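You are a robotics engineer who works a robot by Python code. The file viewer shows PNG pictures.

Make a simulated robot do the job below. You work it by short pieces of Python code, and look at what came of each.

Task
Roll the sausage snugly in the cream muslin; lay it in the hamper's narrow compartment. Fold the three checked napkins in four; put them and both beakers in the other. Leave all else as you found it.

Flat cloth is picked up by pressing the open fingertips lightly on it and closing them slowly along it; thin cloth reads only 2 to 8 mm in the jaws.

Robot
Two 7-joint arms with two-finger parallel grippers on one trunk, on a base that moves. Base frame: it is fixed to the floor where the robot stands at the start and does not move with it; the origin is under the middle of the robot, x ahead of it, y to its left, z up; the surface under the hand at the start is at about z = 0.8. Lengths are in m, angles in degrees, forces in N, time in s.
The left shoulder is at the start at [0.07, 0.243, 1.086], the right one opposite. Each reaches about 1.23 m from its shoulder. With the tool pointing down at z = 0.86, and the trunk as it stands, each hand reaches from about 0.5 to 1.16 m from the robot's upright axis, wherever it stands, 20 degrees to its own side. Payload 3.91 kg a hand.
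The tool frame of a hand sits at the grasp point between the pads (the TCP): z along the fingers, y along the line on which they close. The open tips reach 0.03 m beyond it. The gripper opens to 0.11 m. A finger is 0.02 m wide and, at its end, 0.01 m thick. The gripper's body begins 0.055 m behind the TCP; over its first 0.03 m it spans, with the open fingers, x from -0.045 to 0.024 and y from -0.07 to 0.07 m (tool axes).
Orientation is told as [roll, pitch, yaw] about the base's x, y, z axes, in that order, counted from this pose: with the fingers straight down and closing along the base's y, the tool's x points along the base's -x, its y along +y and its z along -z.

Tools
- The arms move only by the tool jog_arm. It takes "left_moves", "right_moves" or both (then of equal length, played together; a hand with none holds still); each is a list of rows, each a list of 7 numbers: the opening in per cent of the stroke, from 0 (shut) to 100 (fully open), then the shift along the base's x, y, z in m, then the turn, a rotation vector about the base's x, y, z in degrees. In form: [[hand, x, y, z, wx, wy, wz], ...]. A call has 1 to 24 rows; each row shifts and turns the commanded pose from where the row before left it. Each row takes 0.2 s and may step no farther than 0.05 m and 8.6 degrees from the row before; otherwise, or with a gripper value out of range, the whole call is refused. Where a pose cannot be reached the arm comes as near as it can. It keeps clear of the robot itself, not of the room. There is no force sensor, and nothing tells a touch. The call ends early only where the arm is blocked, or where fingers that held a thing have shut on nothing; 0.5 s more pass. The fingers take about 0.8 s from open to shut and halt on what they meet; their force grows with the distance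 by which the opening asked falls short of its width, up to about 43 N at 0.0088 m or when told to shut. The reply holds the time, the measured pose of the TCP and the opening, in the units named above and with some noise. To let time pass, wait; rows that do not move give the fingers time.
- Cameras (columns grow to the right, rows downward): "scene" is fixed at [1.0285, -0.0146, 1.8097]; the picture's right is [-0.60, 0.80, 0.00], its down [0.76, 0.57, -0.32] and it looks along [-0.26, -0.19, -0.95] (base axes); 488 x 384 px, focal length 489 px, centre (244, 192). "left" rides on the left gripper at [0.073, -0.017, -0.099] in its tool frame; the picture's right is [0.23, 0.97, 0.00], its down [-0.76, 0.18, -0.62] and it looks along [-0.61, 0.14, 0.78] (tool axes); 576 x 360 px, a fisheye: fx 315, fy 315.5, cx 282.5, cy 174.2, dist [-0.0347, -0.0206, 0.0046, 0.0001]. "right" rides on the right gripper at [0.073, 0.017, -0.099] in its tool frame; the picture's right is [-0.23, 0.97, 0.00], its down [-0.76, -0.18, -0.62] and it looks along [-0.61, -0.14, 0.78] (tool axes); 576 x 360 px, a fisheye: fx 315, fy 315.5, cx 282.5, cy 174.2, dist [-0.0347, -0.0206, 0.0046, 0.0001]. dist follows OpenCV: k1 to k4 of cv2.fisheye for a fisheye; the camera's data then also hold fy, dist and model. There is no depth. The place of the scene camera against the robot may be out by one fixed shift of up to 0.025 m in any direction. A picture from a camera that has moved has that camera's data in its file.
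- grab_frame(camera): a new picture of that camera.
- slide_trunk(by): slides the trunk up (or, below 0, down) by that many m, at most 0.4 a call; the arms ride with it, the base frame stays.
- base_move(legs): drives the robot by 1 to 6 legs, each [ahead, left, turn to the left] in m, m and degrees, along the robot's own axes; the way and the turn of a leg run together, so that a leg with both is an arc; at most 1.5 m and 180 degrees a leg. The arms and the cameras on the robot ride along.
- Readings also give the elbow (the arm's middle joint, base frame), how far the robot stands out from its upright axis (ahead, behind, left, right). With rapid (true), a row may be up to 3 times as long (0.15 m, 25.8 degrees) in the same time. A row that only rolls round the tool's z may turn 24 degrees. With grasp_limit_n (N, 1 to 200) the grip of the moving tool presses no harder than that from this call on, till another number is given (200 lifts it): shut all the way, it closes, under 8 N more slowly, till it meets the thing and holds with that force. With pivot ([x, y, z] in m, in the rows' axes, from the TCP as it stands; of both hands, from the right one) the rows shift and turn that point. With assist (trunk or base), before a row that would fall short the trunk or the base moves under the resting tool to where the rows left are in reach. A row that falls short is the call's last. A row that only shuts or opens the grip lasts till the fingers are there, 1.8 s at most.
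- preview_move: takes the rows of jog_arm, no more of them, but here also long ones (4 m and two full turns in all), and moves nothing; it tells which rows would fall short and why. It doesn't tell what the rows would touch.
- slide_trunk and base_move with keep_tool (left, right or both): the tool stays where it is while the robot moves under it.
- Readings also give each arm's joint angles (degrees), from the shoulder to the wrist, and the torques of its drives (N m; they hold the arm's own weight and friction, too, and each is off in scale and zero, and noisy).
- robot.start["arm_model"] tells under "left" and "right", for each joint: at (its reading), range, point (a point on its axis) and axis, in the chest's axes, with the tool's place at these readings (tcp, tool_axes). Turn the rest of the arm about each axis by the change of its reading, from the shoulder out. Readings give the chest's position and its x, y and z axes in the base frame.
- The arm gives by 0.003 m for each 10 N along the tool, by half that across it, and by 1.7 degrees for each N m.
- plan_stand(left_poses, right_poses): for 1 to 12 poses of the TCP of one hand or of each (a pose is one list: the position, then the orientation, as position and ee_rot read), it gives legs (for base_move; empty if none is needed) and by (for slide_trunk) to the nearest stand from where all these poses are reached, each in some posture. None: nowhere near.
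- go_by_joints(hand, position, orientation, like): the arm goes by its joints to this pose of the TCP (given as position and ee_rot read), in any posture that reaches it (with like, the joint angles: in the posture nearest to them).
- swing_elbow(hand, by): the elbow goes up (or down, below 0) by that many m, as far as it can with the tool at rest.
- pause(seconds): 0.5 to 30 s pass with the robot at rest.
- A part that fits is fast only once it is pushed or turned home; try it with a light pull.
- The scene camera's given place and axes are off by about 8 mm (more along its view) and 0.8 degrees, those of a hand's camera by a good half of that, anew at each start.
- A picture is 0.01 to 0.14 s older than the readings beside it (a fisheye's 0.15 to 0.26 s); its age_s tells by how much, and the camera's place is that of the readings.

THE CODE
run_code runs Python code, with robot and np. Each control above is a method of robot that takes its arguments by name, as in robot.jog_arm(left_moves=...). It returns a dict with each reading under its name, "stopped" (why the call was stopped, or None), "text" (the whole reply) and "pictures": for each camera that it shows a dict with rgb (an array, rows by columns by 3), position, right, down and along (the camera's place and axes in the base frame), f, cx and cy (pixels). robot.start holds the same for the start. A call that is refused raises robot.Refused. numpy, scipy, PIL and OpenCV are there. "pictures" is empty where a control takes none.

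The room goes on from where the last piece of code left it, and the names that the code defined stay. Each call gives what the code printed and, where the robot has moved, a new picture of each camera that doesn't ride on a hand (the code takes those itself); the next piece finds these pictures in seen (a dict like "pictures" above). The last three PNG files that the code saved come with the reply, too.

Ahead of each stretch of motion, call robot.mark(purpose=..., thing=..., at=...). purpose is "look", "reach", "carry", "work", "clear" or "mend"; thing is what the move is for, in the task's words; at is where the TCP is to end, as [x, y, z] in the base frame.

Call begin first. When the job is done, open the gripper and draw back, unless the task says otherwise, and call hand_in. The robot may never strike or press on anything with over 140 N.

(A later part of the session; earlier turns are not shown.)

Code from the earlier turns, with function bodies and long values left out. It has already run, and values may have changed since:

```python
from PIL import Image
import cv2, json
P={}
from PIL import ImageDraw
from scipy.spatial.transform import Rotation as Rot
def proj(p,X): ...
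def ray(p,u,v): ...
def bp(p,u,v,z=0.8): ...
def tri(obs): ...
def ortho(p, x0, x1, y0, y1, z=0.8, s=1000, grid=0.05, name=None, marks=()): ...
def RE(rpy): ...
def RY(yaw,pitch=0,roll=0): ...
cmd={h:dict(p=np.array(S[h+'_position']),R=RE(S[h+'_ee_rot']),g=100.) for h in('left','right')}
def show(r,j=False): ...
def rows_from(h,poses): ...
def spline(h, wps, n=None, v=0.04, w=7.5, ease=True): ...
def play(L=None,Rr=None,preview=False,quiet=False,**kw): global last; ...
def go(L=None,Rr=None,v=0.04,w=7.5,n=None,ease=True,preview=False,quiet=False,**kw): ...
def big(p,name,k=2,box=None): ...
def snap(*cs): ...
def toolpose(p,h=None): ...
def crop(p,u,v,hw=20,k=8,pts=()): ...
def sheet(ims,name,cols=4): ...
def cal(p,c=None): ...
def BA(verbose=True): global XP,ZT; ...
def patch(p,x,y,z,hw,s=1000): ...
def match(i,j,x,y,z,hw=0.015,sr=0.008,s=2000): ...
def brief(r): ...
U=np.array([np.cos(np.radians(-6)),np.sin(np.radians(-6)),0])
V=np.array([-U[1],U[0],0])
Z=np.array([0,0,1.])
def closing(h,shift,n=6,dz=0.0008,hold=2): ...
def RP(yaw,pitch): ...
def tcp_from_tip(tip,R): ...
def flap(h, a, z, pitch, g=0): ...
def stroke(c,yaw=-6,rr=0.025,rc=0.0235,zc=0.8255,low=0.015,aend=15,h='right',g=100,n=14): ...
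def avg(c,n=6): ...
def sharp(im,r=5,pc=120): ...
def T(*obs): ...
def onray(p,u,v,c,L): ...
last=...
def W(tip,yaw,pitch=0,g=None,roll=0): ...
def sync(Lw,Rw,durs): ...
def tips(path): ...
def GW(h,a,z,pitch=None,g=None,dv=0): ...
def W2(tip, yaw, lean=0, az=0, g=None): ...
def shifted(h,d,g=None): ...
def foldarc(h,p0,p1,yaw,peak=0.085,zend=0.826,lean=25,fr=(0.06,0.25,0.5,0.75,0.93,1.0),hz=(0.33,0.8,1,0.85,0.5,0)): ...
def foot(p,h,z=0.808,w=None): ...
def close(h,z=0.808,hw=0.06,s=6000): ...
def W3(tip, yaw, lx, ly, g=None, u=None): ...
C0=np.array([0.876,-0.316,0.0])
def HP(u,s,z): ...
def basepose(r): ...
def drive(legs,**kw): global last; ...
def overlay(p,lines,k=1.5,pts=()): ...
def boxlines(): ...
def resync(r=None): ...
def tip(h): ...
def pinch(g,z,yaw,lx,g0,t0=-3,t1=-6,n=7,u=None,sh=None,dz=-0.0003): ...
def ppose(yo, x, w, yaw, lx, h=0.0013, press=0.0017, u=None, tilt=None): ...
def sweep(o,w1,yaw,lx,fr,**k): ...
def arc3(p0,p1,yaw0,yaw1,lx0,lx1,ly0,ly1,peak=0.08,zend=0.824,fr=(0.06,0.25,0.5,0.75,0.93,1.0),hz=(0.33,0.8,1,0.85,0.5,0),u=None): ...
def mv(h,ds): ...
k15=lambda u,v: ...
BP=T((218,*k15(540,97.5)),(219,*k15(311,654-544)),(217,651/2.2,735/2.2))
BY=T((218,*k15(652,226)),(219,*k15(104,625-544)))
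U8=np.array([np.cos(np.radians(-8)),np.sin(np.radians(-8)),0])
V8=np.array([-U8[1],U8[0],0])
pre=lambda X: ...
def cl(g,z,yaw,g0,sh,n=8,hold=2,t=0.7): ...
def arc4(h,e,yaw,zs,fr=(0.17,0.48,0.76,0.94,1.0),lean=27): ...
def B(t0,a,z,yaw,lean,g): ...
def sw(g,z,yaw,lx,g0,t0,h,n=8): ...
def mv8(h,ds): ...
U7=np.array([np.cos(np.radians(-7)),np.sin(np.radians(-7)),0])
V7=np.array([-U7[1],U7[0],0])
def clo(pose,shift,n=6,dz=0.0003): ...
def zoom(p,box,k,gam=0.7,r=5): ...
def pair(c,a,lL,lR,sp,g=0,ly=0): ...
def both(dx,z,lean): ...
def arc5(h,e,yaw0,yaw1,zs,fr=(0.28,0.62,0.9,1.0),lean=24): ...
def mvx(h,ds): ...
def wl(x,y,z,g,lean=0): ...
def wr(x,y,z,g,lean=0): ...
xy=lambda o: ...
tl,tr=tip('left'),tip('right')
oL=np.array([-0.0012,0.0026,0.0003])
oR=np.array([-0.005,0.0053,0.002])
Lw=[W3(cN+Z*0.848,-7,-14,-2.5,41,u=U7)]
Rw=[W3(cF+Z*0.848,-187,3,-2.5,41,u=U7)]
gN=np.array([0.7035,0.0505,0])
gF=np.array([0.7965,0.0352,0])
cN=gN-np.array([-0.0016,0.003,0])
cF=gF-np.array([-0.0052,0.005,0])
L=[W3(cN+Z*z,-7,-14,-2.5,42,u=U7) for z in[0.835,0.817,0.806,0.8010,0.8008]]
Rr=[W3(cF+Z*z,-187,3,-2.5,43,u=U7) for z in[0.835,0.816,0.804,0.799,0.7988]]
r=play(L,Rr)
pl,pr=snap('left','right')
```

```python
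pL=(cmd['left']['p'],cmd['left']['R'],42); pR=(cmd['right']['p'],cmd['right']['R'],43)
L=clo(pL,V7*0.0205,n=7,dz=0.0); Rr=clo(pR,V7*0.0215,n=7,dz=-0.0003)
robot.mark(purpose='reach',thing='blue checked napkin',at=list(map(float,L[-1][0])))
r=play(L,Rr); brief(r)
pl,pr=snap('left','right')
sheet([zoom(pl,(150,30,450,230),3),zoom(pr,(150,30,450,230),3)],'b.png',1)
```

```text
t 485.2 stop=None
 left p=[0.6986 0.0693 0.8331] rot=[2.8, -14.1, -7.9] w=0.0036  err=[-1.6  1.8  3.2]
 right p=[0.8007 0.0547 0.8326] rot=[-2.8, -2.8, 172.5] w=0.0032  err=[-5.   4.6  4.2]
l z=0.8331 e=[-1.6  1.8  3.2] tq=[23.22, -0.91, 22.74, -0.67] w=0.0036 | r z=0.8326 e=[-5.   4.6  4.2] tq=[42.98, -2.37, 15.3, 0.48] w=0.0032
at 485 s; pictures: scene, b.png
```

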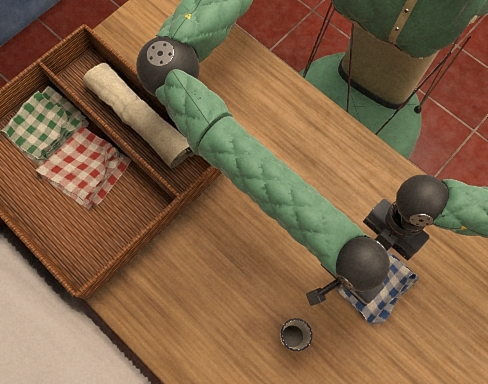

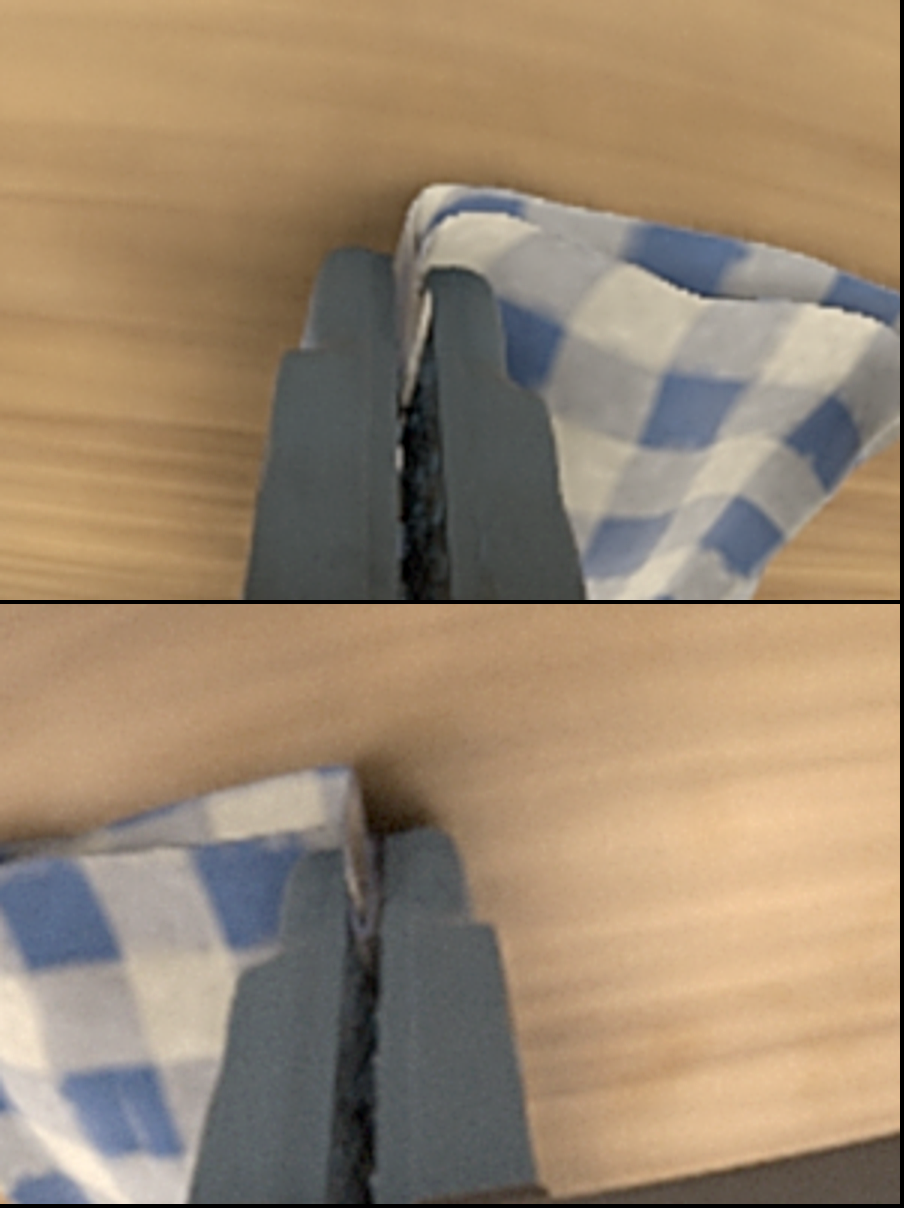

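```python
tl,tr=tip('left'),tip('right'); sp=np.linalg.norm((tr-tl)[:2]); print(sp)
oN=np.array([-0.0015,0.003,0]); oF=np.array([-0.0052,0.005,0])
sep=0.095
def HN(s,z,u=0.042,ly=0,g=0): return W3(HP(u,s,z)-oN,-6,-14,ly,g,u=U)
def HF(s,z,u=0.042,ly=0,g=0): return W3(HP(u+sep,s,z)-oF,-186,3,ly,g,u=U)
def both(d,ly): return W3(tl+np.array(d),-7,-14,ly,0,u=U7),W3(tr+np.array(d)+np.array([0.001,0,0.002]),-187,3,ly,0,u=U7)
a=[both(d,ly) for d,ly in[((0.002,0.004,0.04),-1.5),((0.005,0.012,0.12),0),((0.02,-0.02,0.21),0),((0.09,-0.17,0.26),0)]]
Lw=[x[0] for x in a]+[HN(-0.01,1.06),HN(0.045,1.03)]; Rw=[x[1] for x in a]+[HF(-0.01,1.058),HF(0.045,1.028)]
L,Rr=sync(Lw,Rw,[3,3,4,6,7,4])
print(len(L)); 
play(L+[HN(0.06,0.95),HN(0.14,0.88),HN(0.21,0.84)],Rr+[HF(0.06,0.95),HF(0.14,0.88),HF(0.21,0.84)],preview=True)
print(np.abs(np.array(rows_from('left',L))[:,1:]).max(0))
print(np.round(tips(Rr),3))
```

```text
0.09808696682179062
28
every row is in reach
[0.0234 0.0345 0.0294 0.5009 0.0615 0.1442]
[[ 0.805  0.052  0.804]
 [ 0.806  0.053  0.816]
 [ 0.807  0.055  0.833]
 [ 0.808  0.057  0.853]
 [ 0.809  0.061  0.881]
 [ 0.81   0.063  0.91 ]
 [ 0.812  0.062  0.936]
 [ 0.814  0.057  0.962]
 [ 0.818  0.047  0.986]
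 [ 0.823  0.036  1.005]
 [ 0.83   0.022  1.019]
 [ 0.839  0.002  1.031]
 [ 0.85  -0.023  1.042]
 [ 0.863 -0.051  1.051]
 [ 0.877 -0.081  1.057]
 [ 0.891 -0.11   1.06 ]
 [ 0.907 -0.139  1.06 ]
 [ 0.928 -0.17   1.06 ]
 [ 0.951 -0.204  1.06 ]
 [ 0.974 -0.237  1.06 ]
 [ 0.995 -0.269  1.059]
 [ 1.011 -0.298  1.059]
 [ 1.018 -0.321  1.058]
 [ 1.018 -0.339  1.056]
 [ 1.018 -0.355  1.05 ]
 [ 1.017 -0.368  1.04 ]
 [ 1.014 -0.377  1.032]
 [ 1.013 -0.38   1.028]]
at 485 s; pictures: scene
```

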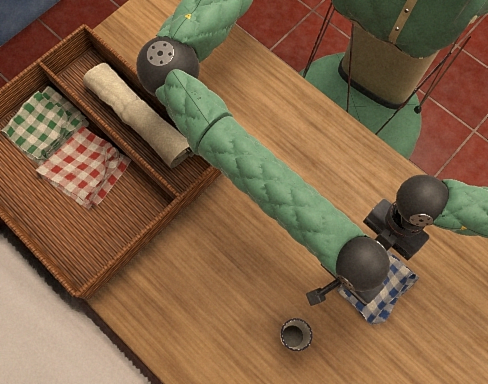

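```python
robot.mark(purpose='carry',thing='blue checked napkin',at=list(map(float,L[-1][0])))
r=play(L[:9],Rr[:9])
pl,pr=avg('left',2),avg('right',2)
sheet([zoom(pl,(150,0,450,250),3),zoom(pr,(150,0,450,250),3)],'b.png',1)
```

```text
t 487.5 stop=None
 left p=[0.7125 0.0672 1.0164] rot=[0.6, -13.8, -7.3] w=0.0027  err=[-1.1  2.8  0.8]
 right p=[0.8149 0.0516 1.0186] rot=[-0.3, -3.0, 172.3] w=0.0032  err=[-5.1  4.6  2.5]
at 488 s; pictures: scene, b.png
```

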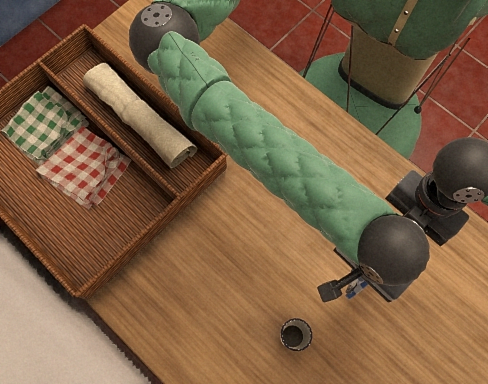

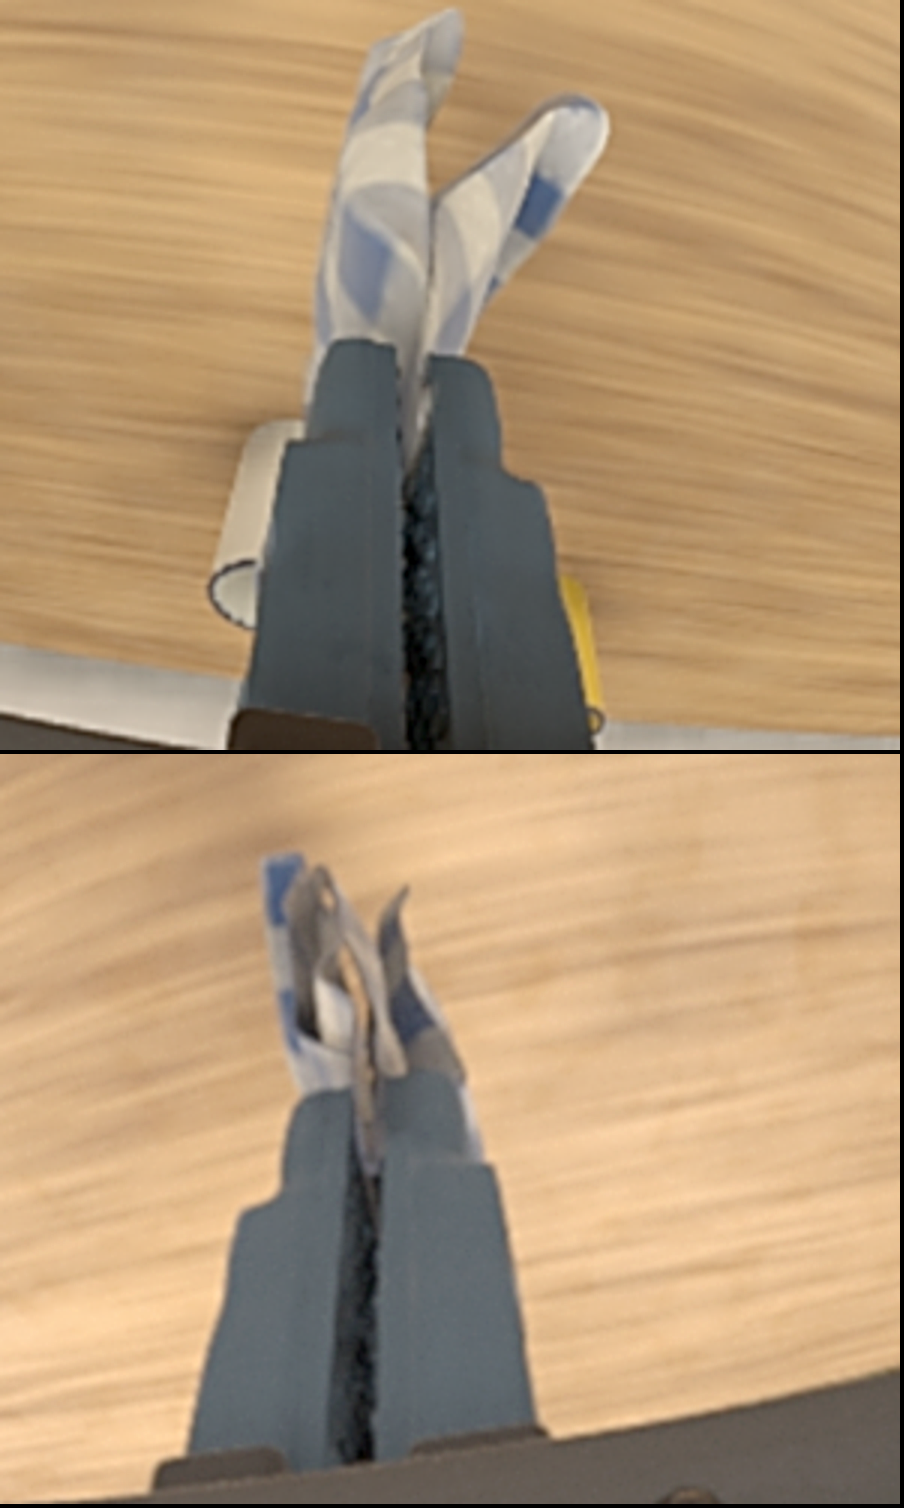

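```python
Lw=[a[3][0],HN(-0.015,1.06),HN(0.033,1.025),HN(0.038,0.97)]; Rw=[a[3][1],HF(-0.015,1.058),HF(0.033,1.023),HF(0.038,0.968)]
L,Rr=sync(Lw,Rw,[7,6,3,3])
print(np.round(tips(Rr),3))
robot.mark(purpose='carry',thing='blue checked napkin',at=list(map(float,L[-1][0])))
r=play(L,Rr)
pl,pr=avg('left',2),avg('right',2)
sheet([zoom(pl,(60,0,520,280),2),zoom(pr,(60,0,520,280),2)],'b.png',1)
```

```text
[[ 0.822  0.037  0.995]
 [ 0.83   0.016  1.011]
 [ 0.839 -0.006  1.026]
 [ 0.85  -0.03   1.039]
 [ 0.863 -0.055  1.049]
 [ 0.876 -0.081  1.057]
 [ 0.89  -0.108  1.06 ]
 [ 0.907 -0.138  1.06 ]
 [ 0.931 -0.174  1.06 ]
 [ 0.959 -0.212  1.06 ]
 [ 0.986 -0.251  1.06 ]
 [ 1.007 -0.286  1.059]
 [ 1.018 -0.314  1.058]
 [ 1.018 -0.336  1.054]
 [ 1.016 -0.355  1.042]
 [ 1.014 -0.367  1.027]
 [ 1.014 -0.37   1.011]
 [ 1.014 -0.372  0.993]
 [ 1.013 -0.373  0.977]
 [ 1.013 -0.373  0.968]]
t 493.6 stop=None
 left p=[ 0.9067 -0.3579  0.9992] rot=[0.3, -14.1, -6.2] w=0.0027  err=[-1.4  2.5  0.1]
 right p=[ 1.0106 -0.3681  1.0004] rot=[-0.2, -3.0, 173.2] w=0.0032  err=[-4.4  5.2  2.4]
at 494 s; pictures: scene, b.png
```

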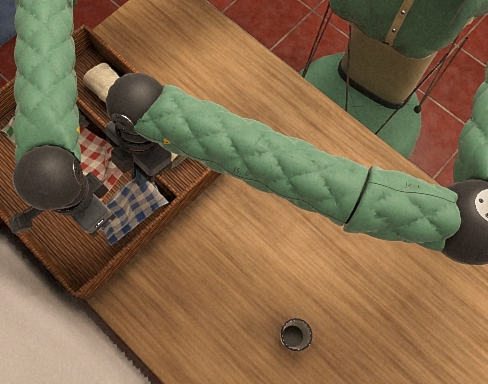

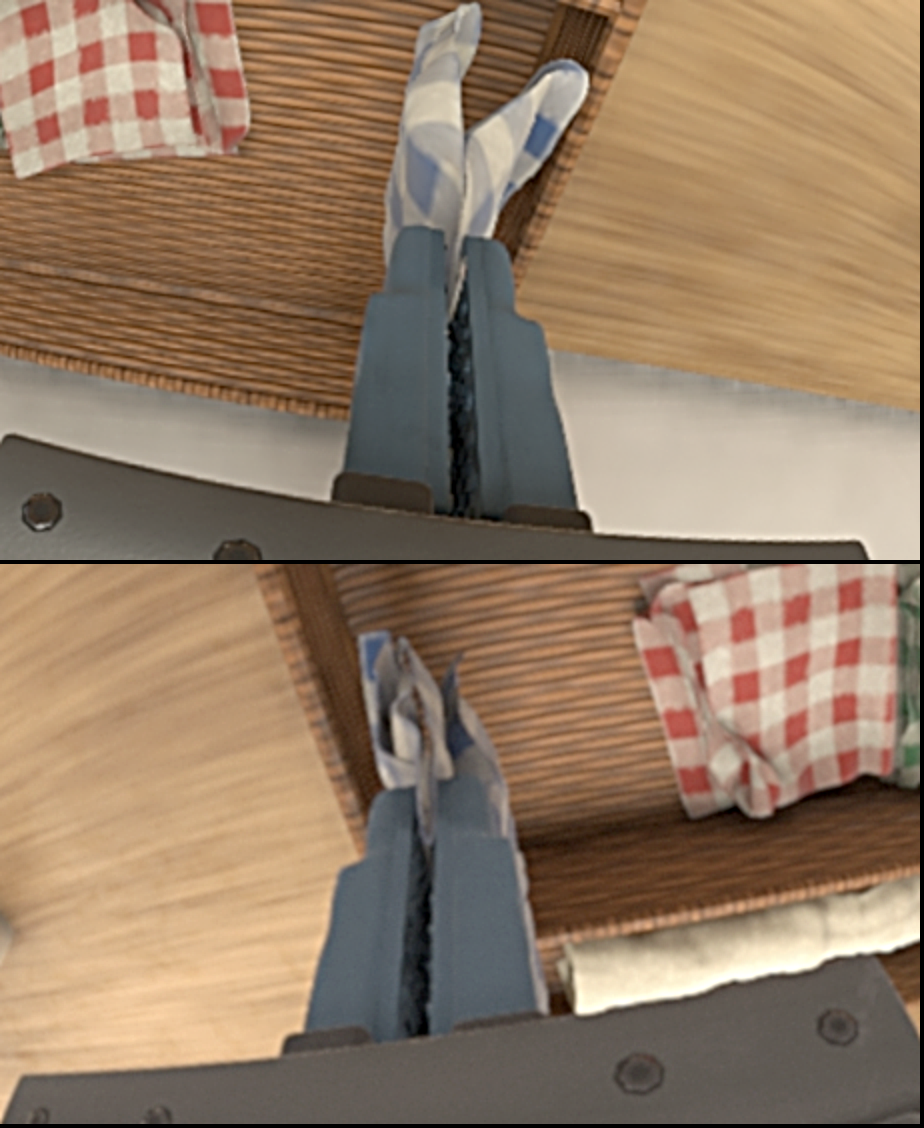

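```python
pts=[(0.048,0.945),(0.07,0.918),(0.108,0.888),(0.15,0.862),(0.18,0.846),(0.192,0.838)]
Lw=[HN(s,z,0.044) for s,z in pts]; Rw=[HF(s,z-0.003,0.044) for s,z in pts]
L,Rr=sync(Lw,Rw,[2,2,2,2,2,2])
robot.mark(purpose='carry',thing='blue checked napkin',at=list(map(float,L[-1][0])))
r=play(L,Rr)
pl,pr=avg('left',2),avg('right',2)
sheet([zoom(pl,(100,0,560,280),2),zoom(pr,(20,0,480,280),2)],'b.png',1)
sc=avg('scene',4); zoom(sc,(0,100,230,310),5).save('c.png')
```

```text
t 496.9 stop=None
 left p=[ 0.8926 -0.5115  0.8673] rot=[0.3, -14.1, -6.2] w=0.0027  err=[-1.4  2.3  0.2]
 right p=[ 0.9962 -0.5213  0.8672] rot=[-0.2, -3.0, 173.2] w=0.0032  err=[-4.7  5.3  2.2]
at 497 s; pictures: scene, b.png, c.png
```

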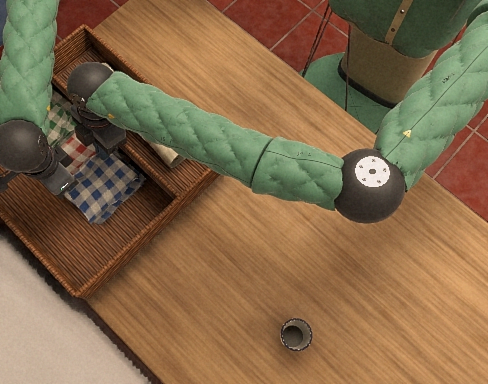

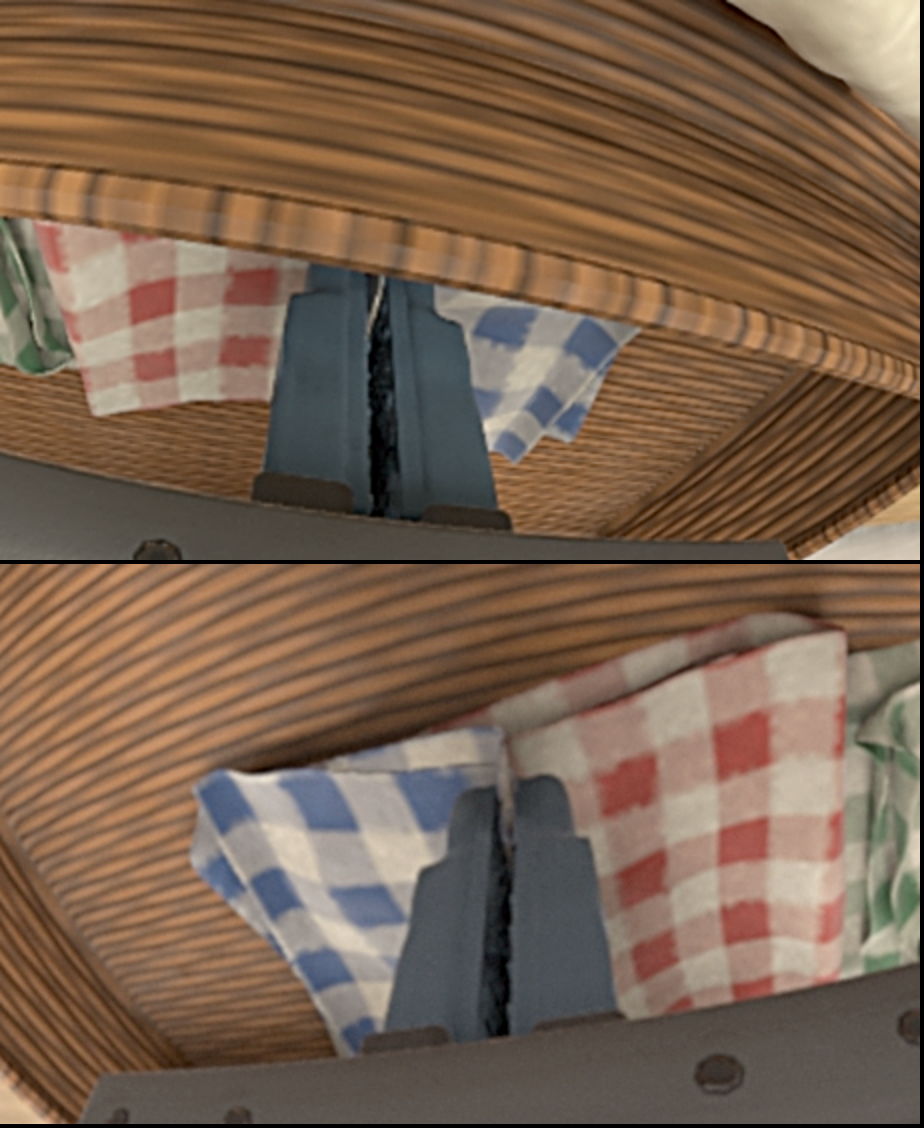

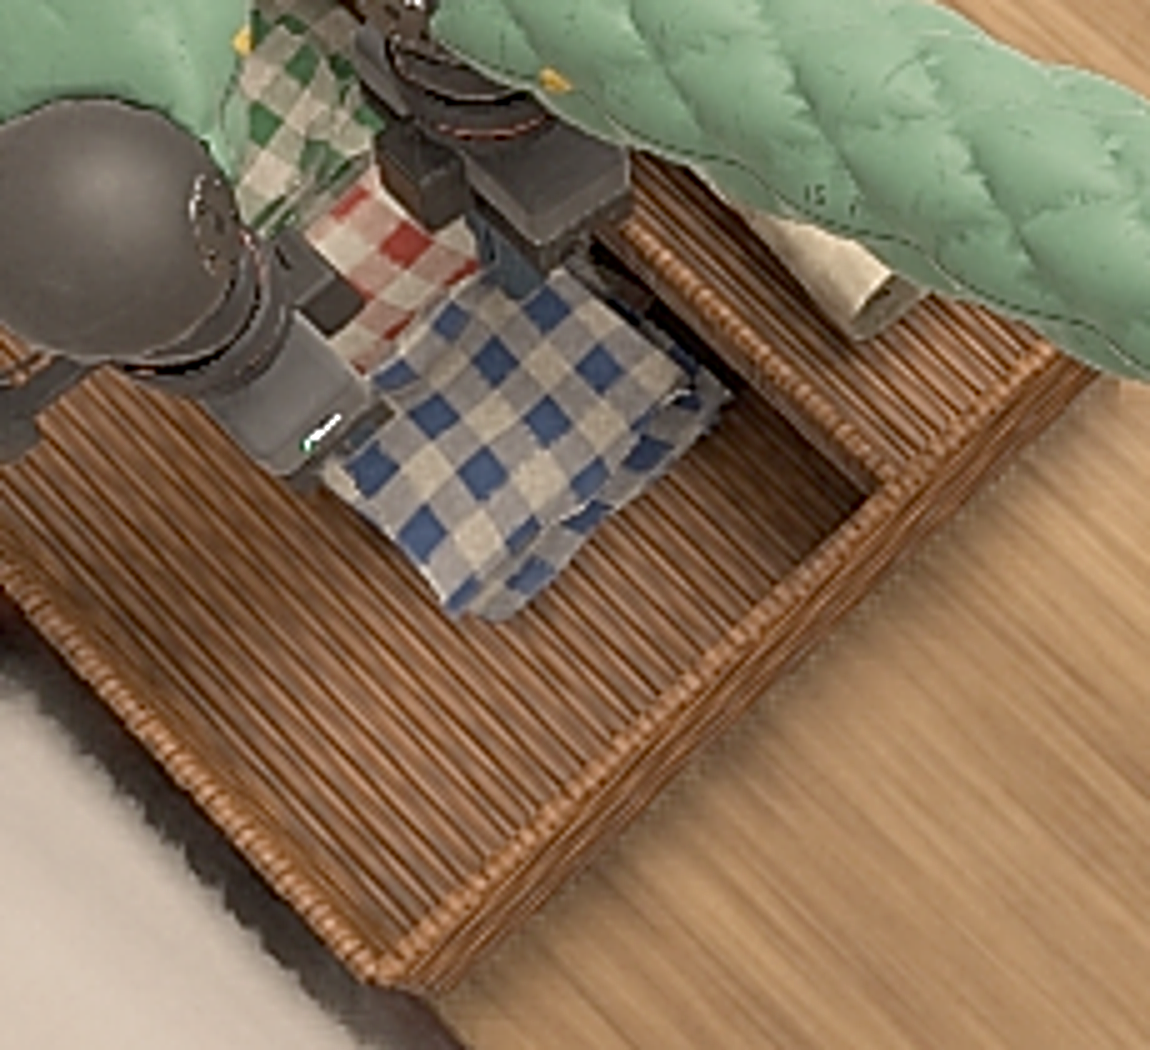

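```python
seq=[(0.197,0.838,12),(0.205,0.838,26),(0.208,0.838,26),(0.218,0.839,26),(0.228,0.843,26),(0.232,0.86,26),(0.228,0.89,28),(0.215,0.925,32),(0.20,0.95,36)]
L=[HN(s,z,0.044,g=g) for s,z,g in seq]; Rr=[HF(s,z-0.003,0.044,g=g) for s,z,g in seq]
r=play(L,Rr,preview=True)
robot.mark(purpose='clear',thing='blue checked napkin',at=list(map(float,L[-1][0])))
r=play(L,Rr)
pl,pr=avg('left',3),avg('right',3)
sheet([zoom(pl,(60,0,560,280),2),zoom(pr,(20,0,520,280),2)],'b.png',1)
sc=avg('scene',4); zoom(sc,(0,100,230,310),5).save('c.png')
```

```text
every row is in reach
t 499.9 stop=None
 left p=[ 0.8923 -0.5183  0.9798] rot=[0.6, -13.9, -6.2] w=0.0398  err=[-0.8  3.4  0.7]
 right p=[ 0.9952 -0.5288  0.9791] rot=[-0.1, -2.8, 173.7] w=0.0393  err=[-4.9  5.8  2.1]
at 500 s; pictures: scene, b.png, c.png
```

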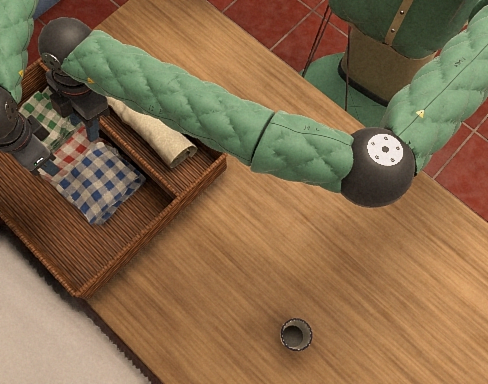

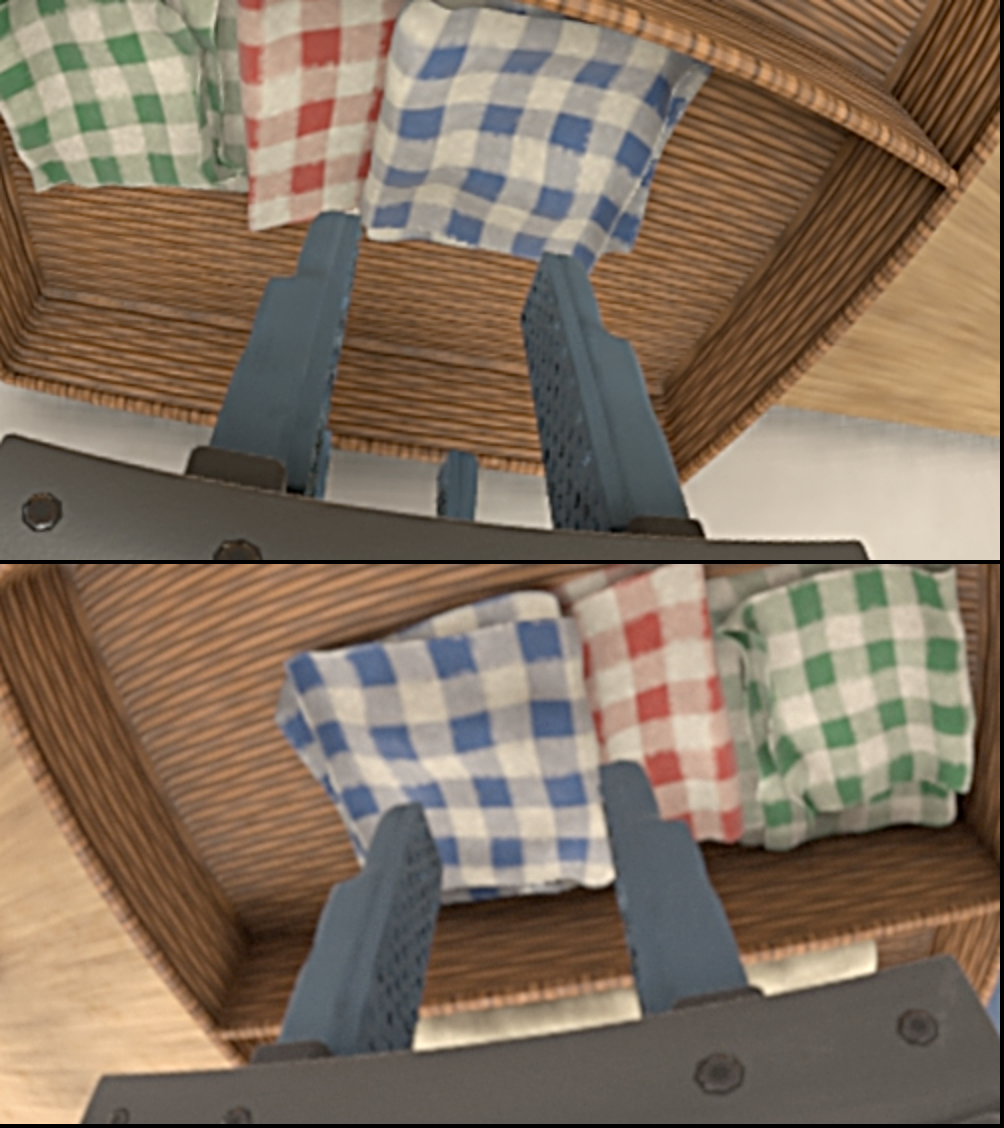

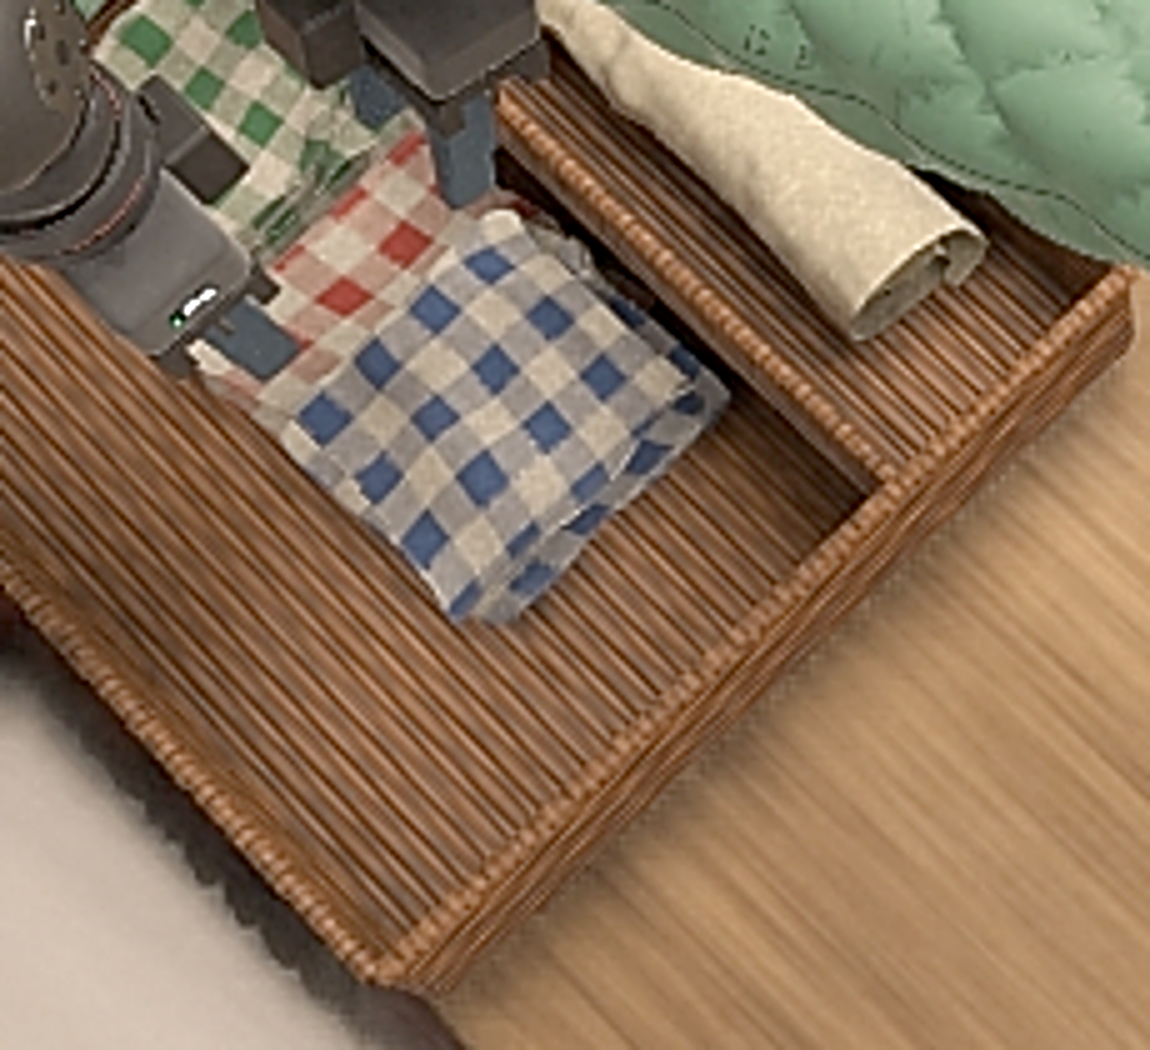

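```python
def hortho(p,z,u0=-0.03,u1=0.30,s0=-0.03,s1=0.47,k=2200):
    H=int((u1-u0)*k); Wd=int((s1-s0)*k)
    us=u1-(np.arange(H)+.5)/k; ss=s0+(np.arange(Wd)+.5)/k
    X=C0+us[:,None,None]*U-ss[None,:,None]*V+Z*z
    uv=proj(cal(p),X).astype(np.float32)
    im=Image.fromarray(cv2.remap(p['rgb'],uv[...,0],uv[...,1],cv2.INTER_CUBIC)); d=ImageDraw.Draw(im,'RGBA')
    for u in np.arange(0,u1,0.05): r_=(u1-u)*k; d.line([0,r_,Wd,r_],fill=(0,255,255,90)); d.text((2,r_-11),'u%.2f'%u)
    for s in np.arange(0,s1,0.05): c=(s-s0)*k; d.line([c,0,c,H],fill=(0,255,255,90)); d.text((c+2,2),'s%.2f'%s)
    return im
hortho(pl,0.808).save('a.png'); hortho(sc,0.808).save('b.png')
print(BP,BY)
show(last,True)
```

```text
[0.9475 0.0344 0.8744] [1.053  0.1763 0.874 ]
t 499.9 stop=None
 left p=[ 0.8923 -0.5183  0.9798] rot=[0.6, -13.9, -6.2] w=0.0398  err=[-0.8  3.4  0.7]
   q=[98.0, -1.2, -89.8, 78.5, 83.7, -87.8, 73.2] tq=[55.1, -0.26, 33.38, -4.06, -0.64, 0.14, 0.67] el=[0.704, -0.028, 1.155]
 right p=[ 0.9952 -0.5288  0.9791] rot=[-0.1, -2.8, 173.7] w=0.0393  err=[-4.9  5.8  2.1]
   q=[96.0, 44.4, -88.4, 83.7, -84.8, 97.7, 46.6] tq=[46.38, -3.06, 19.14, -1.5, 0.22, 0.3, -0.19] el=[0.588, -0.817, 1.124]
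at 500 s; pictures: a.png, b.png
```

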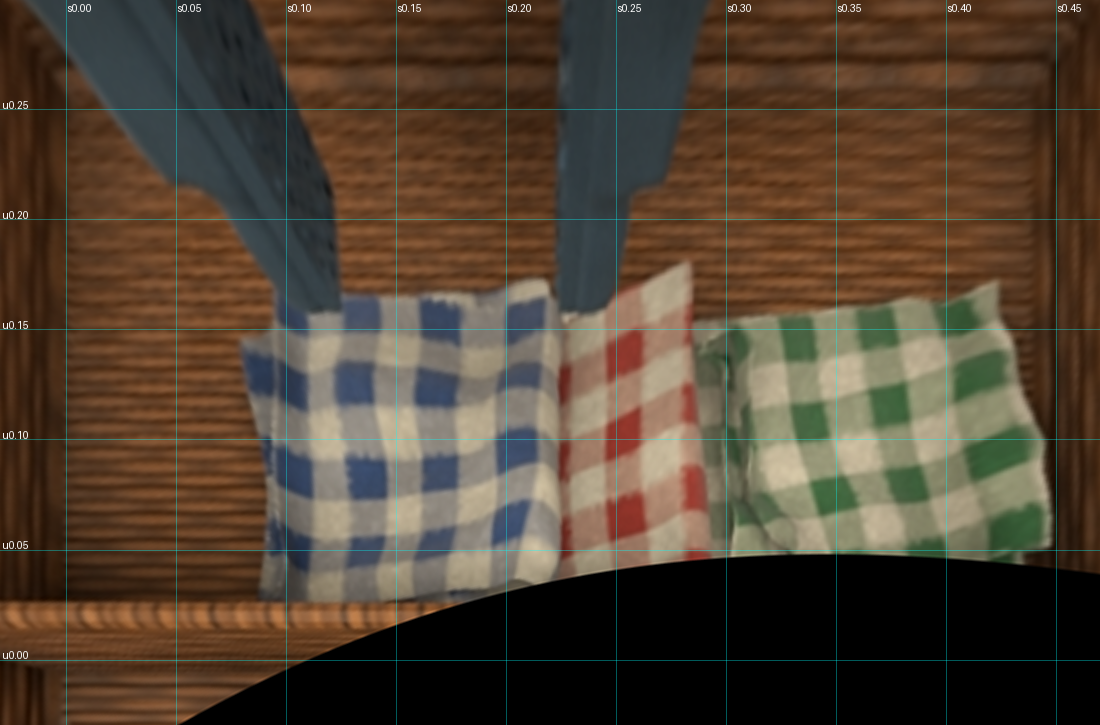

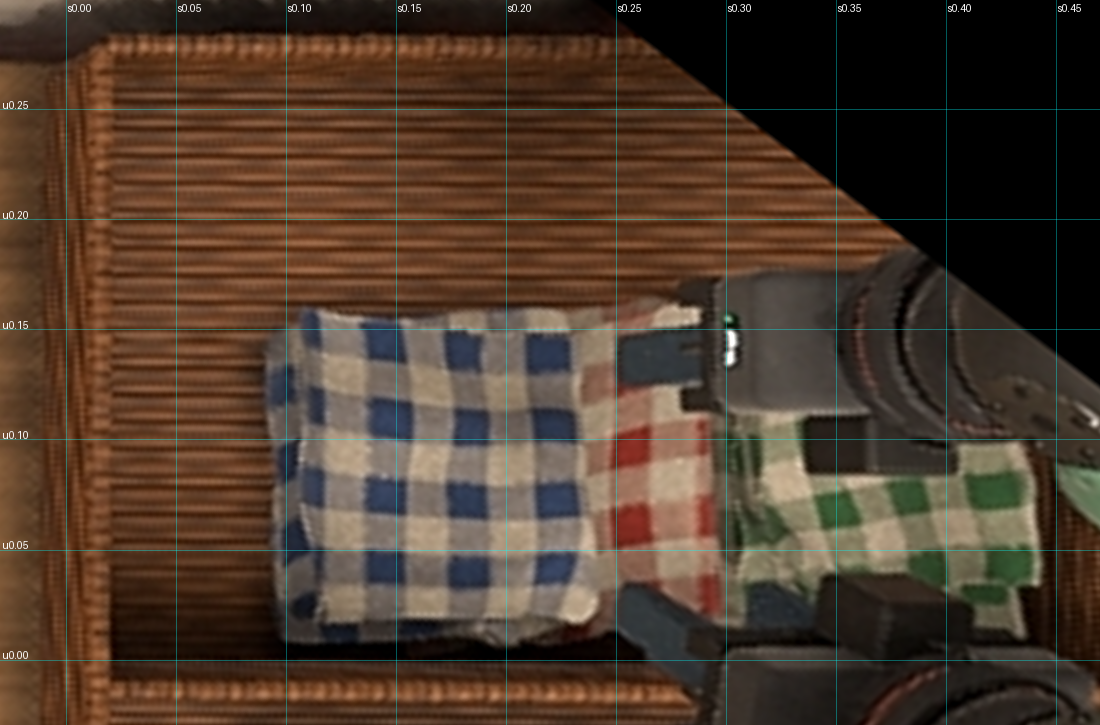

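```python
def WT(tcp,yaw,lx,g):
    p,R,_=W3([0,0,0],yaw,lx,0,g,u=Rot.from_euler('z',yaw if abs(yaw)<90 else yaw+180,degrees=True).apply([1,0,0]))
    return (np.array(tcp,float),R,g)
lnL=-10
Lw=[WT([0.895,-0.37,0.99],-4,-14,48),WT([0.935,-0.10,0.99],0,-12,62),WT([1.02,0.11,0.98],4,-11,76),WT([1.052,0.173,0.945],5,lnL,82)]
Rw=[WT([1.0,-0.48,0.985],-186,2,48),WT([0.99,-0.29,0.985],-184,1,62),WT([0.965,-0.075,0.975],-181,0,76),WT([0.9525,0.029,0.943],-180,0,82)]
L,Rr=sync(Lw,Rw,[5,6,6,5])
print(len(L),np.abs(np.array(rows_from('left',L))[:,1:]).max(0))
def prev(Lp,Rp):
    r=robot.preview_move(left_moves=rows_from('left',Lp),right_moves=rows_from('right',Rp)); print(r['text'])
prev(Lw+[WT([1.054,0.173,0.868],5,lnL,82),WT([1.054,0.173,0.985],5,lnL,82),WT(HP(0.21,0.07,0.985),-6,lnL,82),WT(HP(0.21,0.07,0.874),-6,lnL,82)],
     Rw+[WT([0.9525,0.029,0.866],-180,0,82),WT([0.9525,0.029,0.985],-180,0,82),WT(HP(0.218,0.25,0.985),-186,0,82),WT(HP(0.218,0.25,0.872),-186,0,82)])
```

```text
23 [0.0169 0.0492 0.0084 0.0159 0.337  0.6743]
every row is in reach
at 500 s; pictures: scene
```

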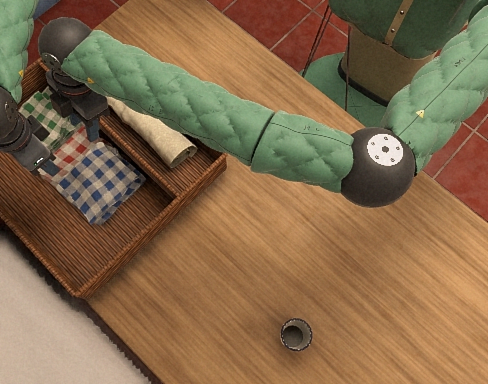

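```python
L,Rr=sync(Lw,Rw,[5,7,6,5])
print(len(L),np.linalg.norm(np.array(rows_from('left',L))[:,1:4],axis=1).max(),np.linalg.norm(np.array(rows_from('right',Rr))[:,1:4],axis=1).max())
robot.mark(purpose='reach',thing='both beakers',at=list(map(float,L[-1][0])))
r=play(L,Rr)
pl,pr=avg('left',2),avg('right',2)
sheet([zoom(pl,(130,0,450,280),3,gam=1),zoom(pr,(130,0,450,280),3,gam=1)],'b.png',1)
def top(p,h,z):
    t,M,w=toolpose(p); return ortho(cal(p),t[0]-0.07,t[0]+0.07,t[1]-0.07,t[1]+0.07,z=z,s=4000,grid=0.01,marks=[np.r_[t[:2],z]])
sheet([top(pl,'left',0.874),top(pr,'right',0.874)],'a.png',2)
```

```text
24 0.043964663878596405 0.039981628004228394
t 505.9 stop=None
 left p=[1.0507 0.1758 0.9452] rot=[0.3, -10.0, 4.7] w=0.0887  err=[-1.3  2.8  0.2]
 right p=[0.9485 0.0334 0.9456] rot=[-0.2, 0.0, 179.6] w=0.0903  err=[-4.   4.4  2.6]
at 506 s; pictures: scene, b.png, a.png
```

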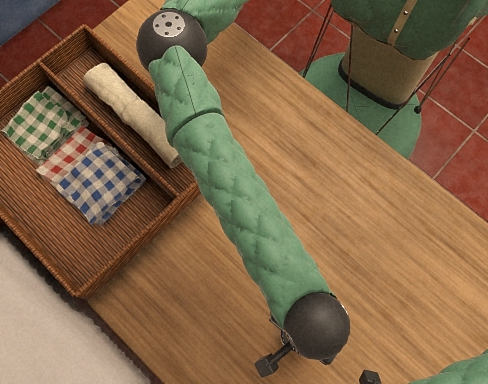

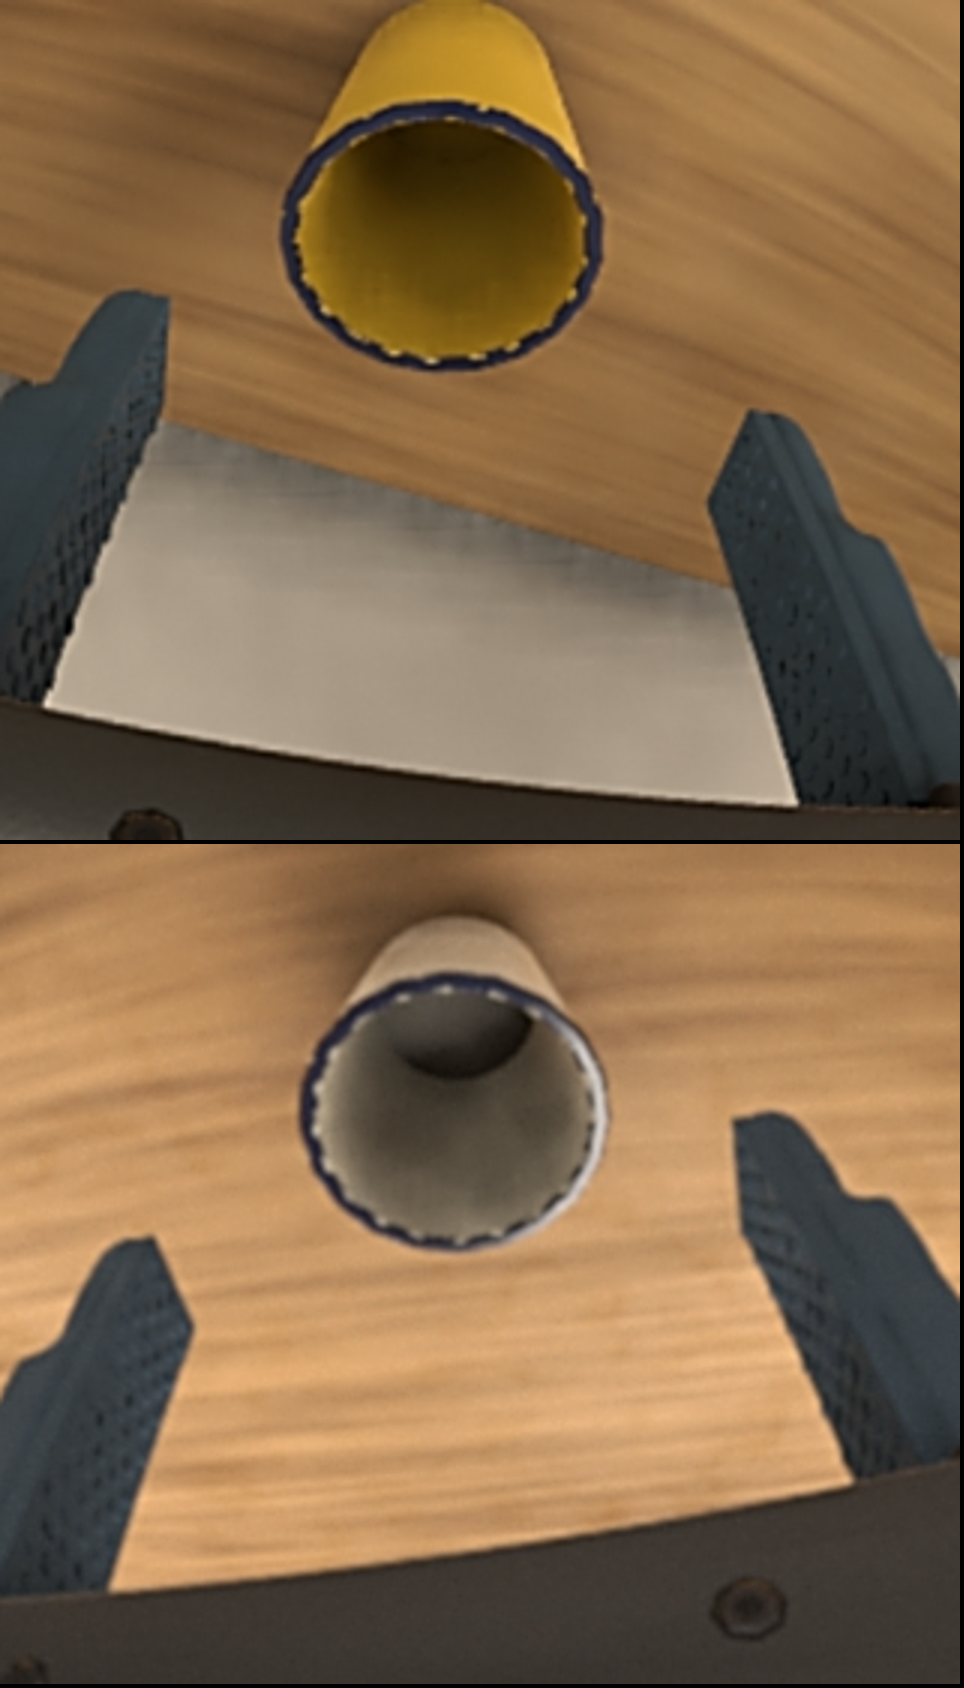

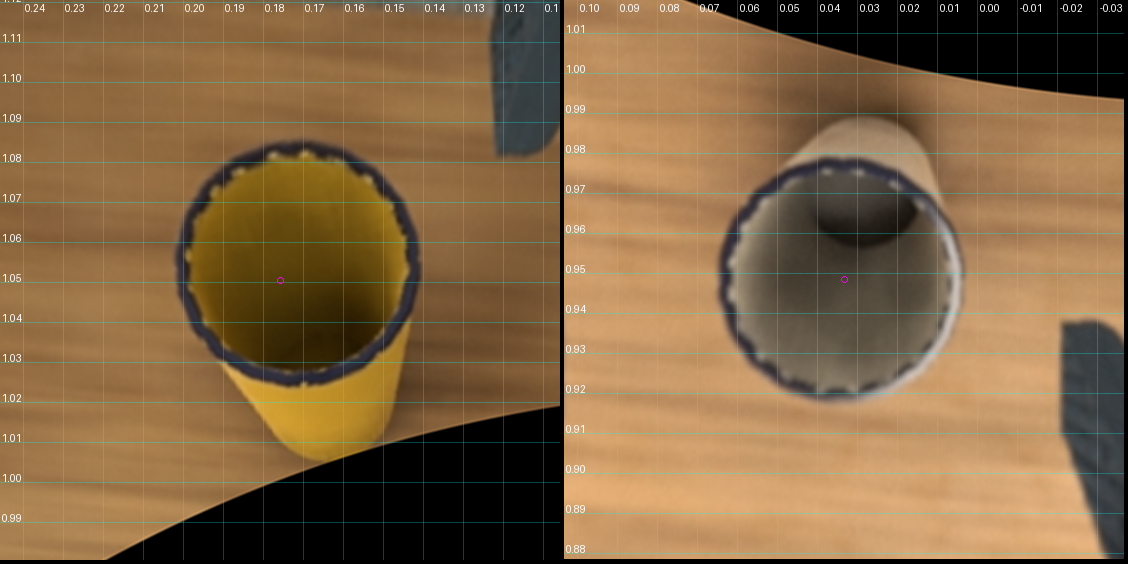

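```python
oL=np.array([-0.0013,0.0028,0.0002]); oR=np.array([-0.0042,0.0046,0.0024])
gY=np.array([1.0545,0.1715,0.866]); gP=np.array([0.948,0.034,0.866])
L=[WT(gY-oL+Z*d,5,lnL,g) for d,g in[(0.066,82),(0.045,82),(0.022,80),(0.007,76),(0.0,72)]]
Rr=[WT(gP-oR+Z*d,-180,0,g) for d,g in[(0.066,82),(0.045,82),(0.022,80),(0.007,76),(0.0,72)]]
robot.mark(purpose='reach',thing='both beakers',at=list(map(float,L[-1][0])))
r=play(L+[WT(gY-oL,5,lnL,0)],Rr+[WT(gP-oR,-180,0,0)],grasp_limit_n=12)
print(r['text'][:600])
pl,pr=avg('left',2),avg('right',2)
sheet([zoom(pl,(130,0,450,280),2,gam=1),zoom(pr,(130,0,450,280),2,gam=1)],'b.png',2)
```

```text
t 509.2 stop=None
 left p=[1.0553 0.1717 0.8659] rot=[0.0, -9.7, 4.8] w=0.0564  err=[-0.5  3.   0.1]
 right p=[0.9478 0.0343 0.8658] rot=[-0.2, 0.3, 179.6] w=0.0568  err=[-4.4  4.9  2.2]
t: 509.2
left_position: [1.0553, 0.1717, 0.8659]
left_ee_rot: [0.0, -9.7, 4.8]
left_grip_width: 0.0564
left_joint angles: [90.3, 46.7, -92.5, 78.1, 84.4, -79.4, 36.2]
left_joint torques: [51.72, -2.66, 33.24, -3.18, -0.53, 0.36, 0.81]
left_elbow: [0.563, 0.388, 1.085]
right_position: [0.9478, 0.0343, 0.8658]
right_ee_rot: [-0.2, 0.3, 179.6]
right_grip_width: 0.0568
right_joint angles: [89.9, -0.7, -92.0, 66.8, -90.0, 87.4, 68.5]
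right_joint torques: [51.9, -0.37, 17.48, -0.85, 0.11, 0.14, -0.28]
right_elbow: [0.714, -0.42, 1.083]
left joints allow a turn about the tool's z of: [200.0, -130.0]
at 509 s; pictures: scene, b.png
```

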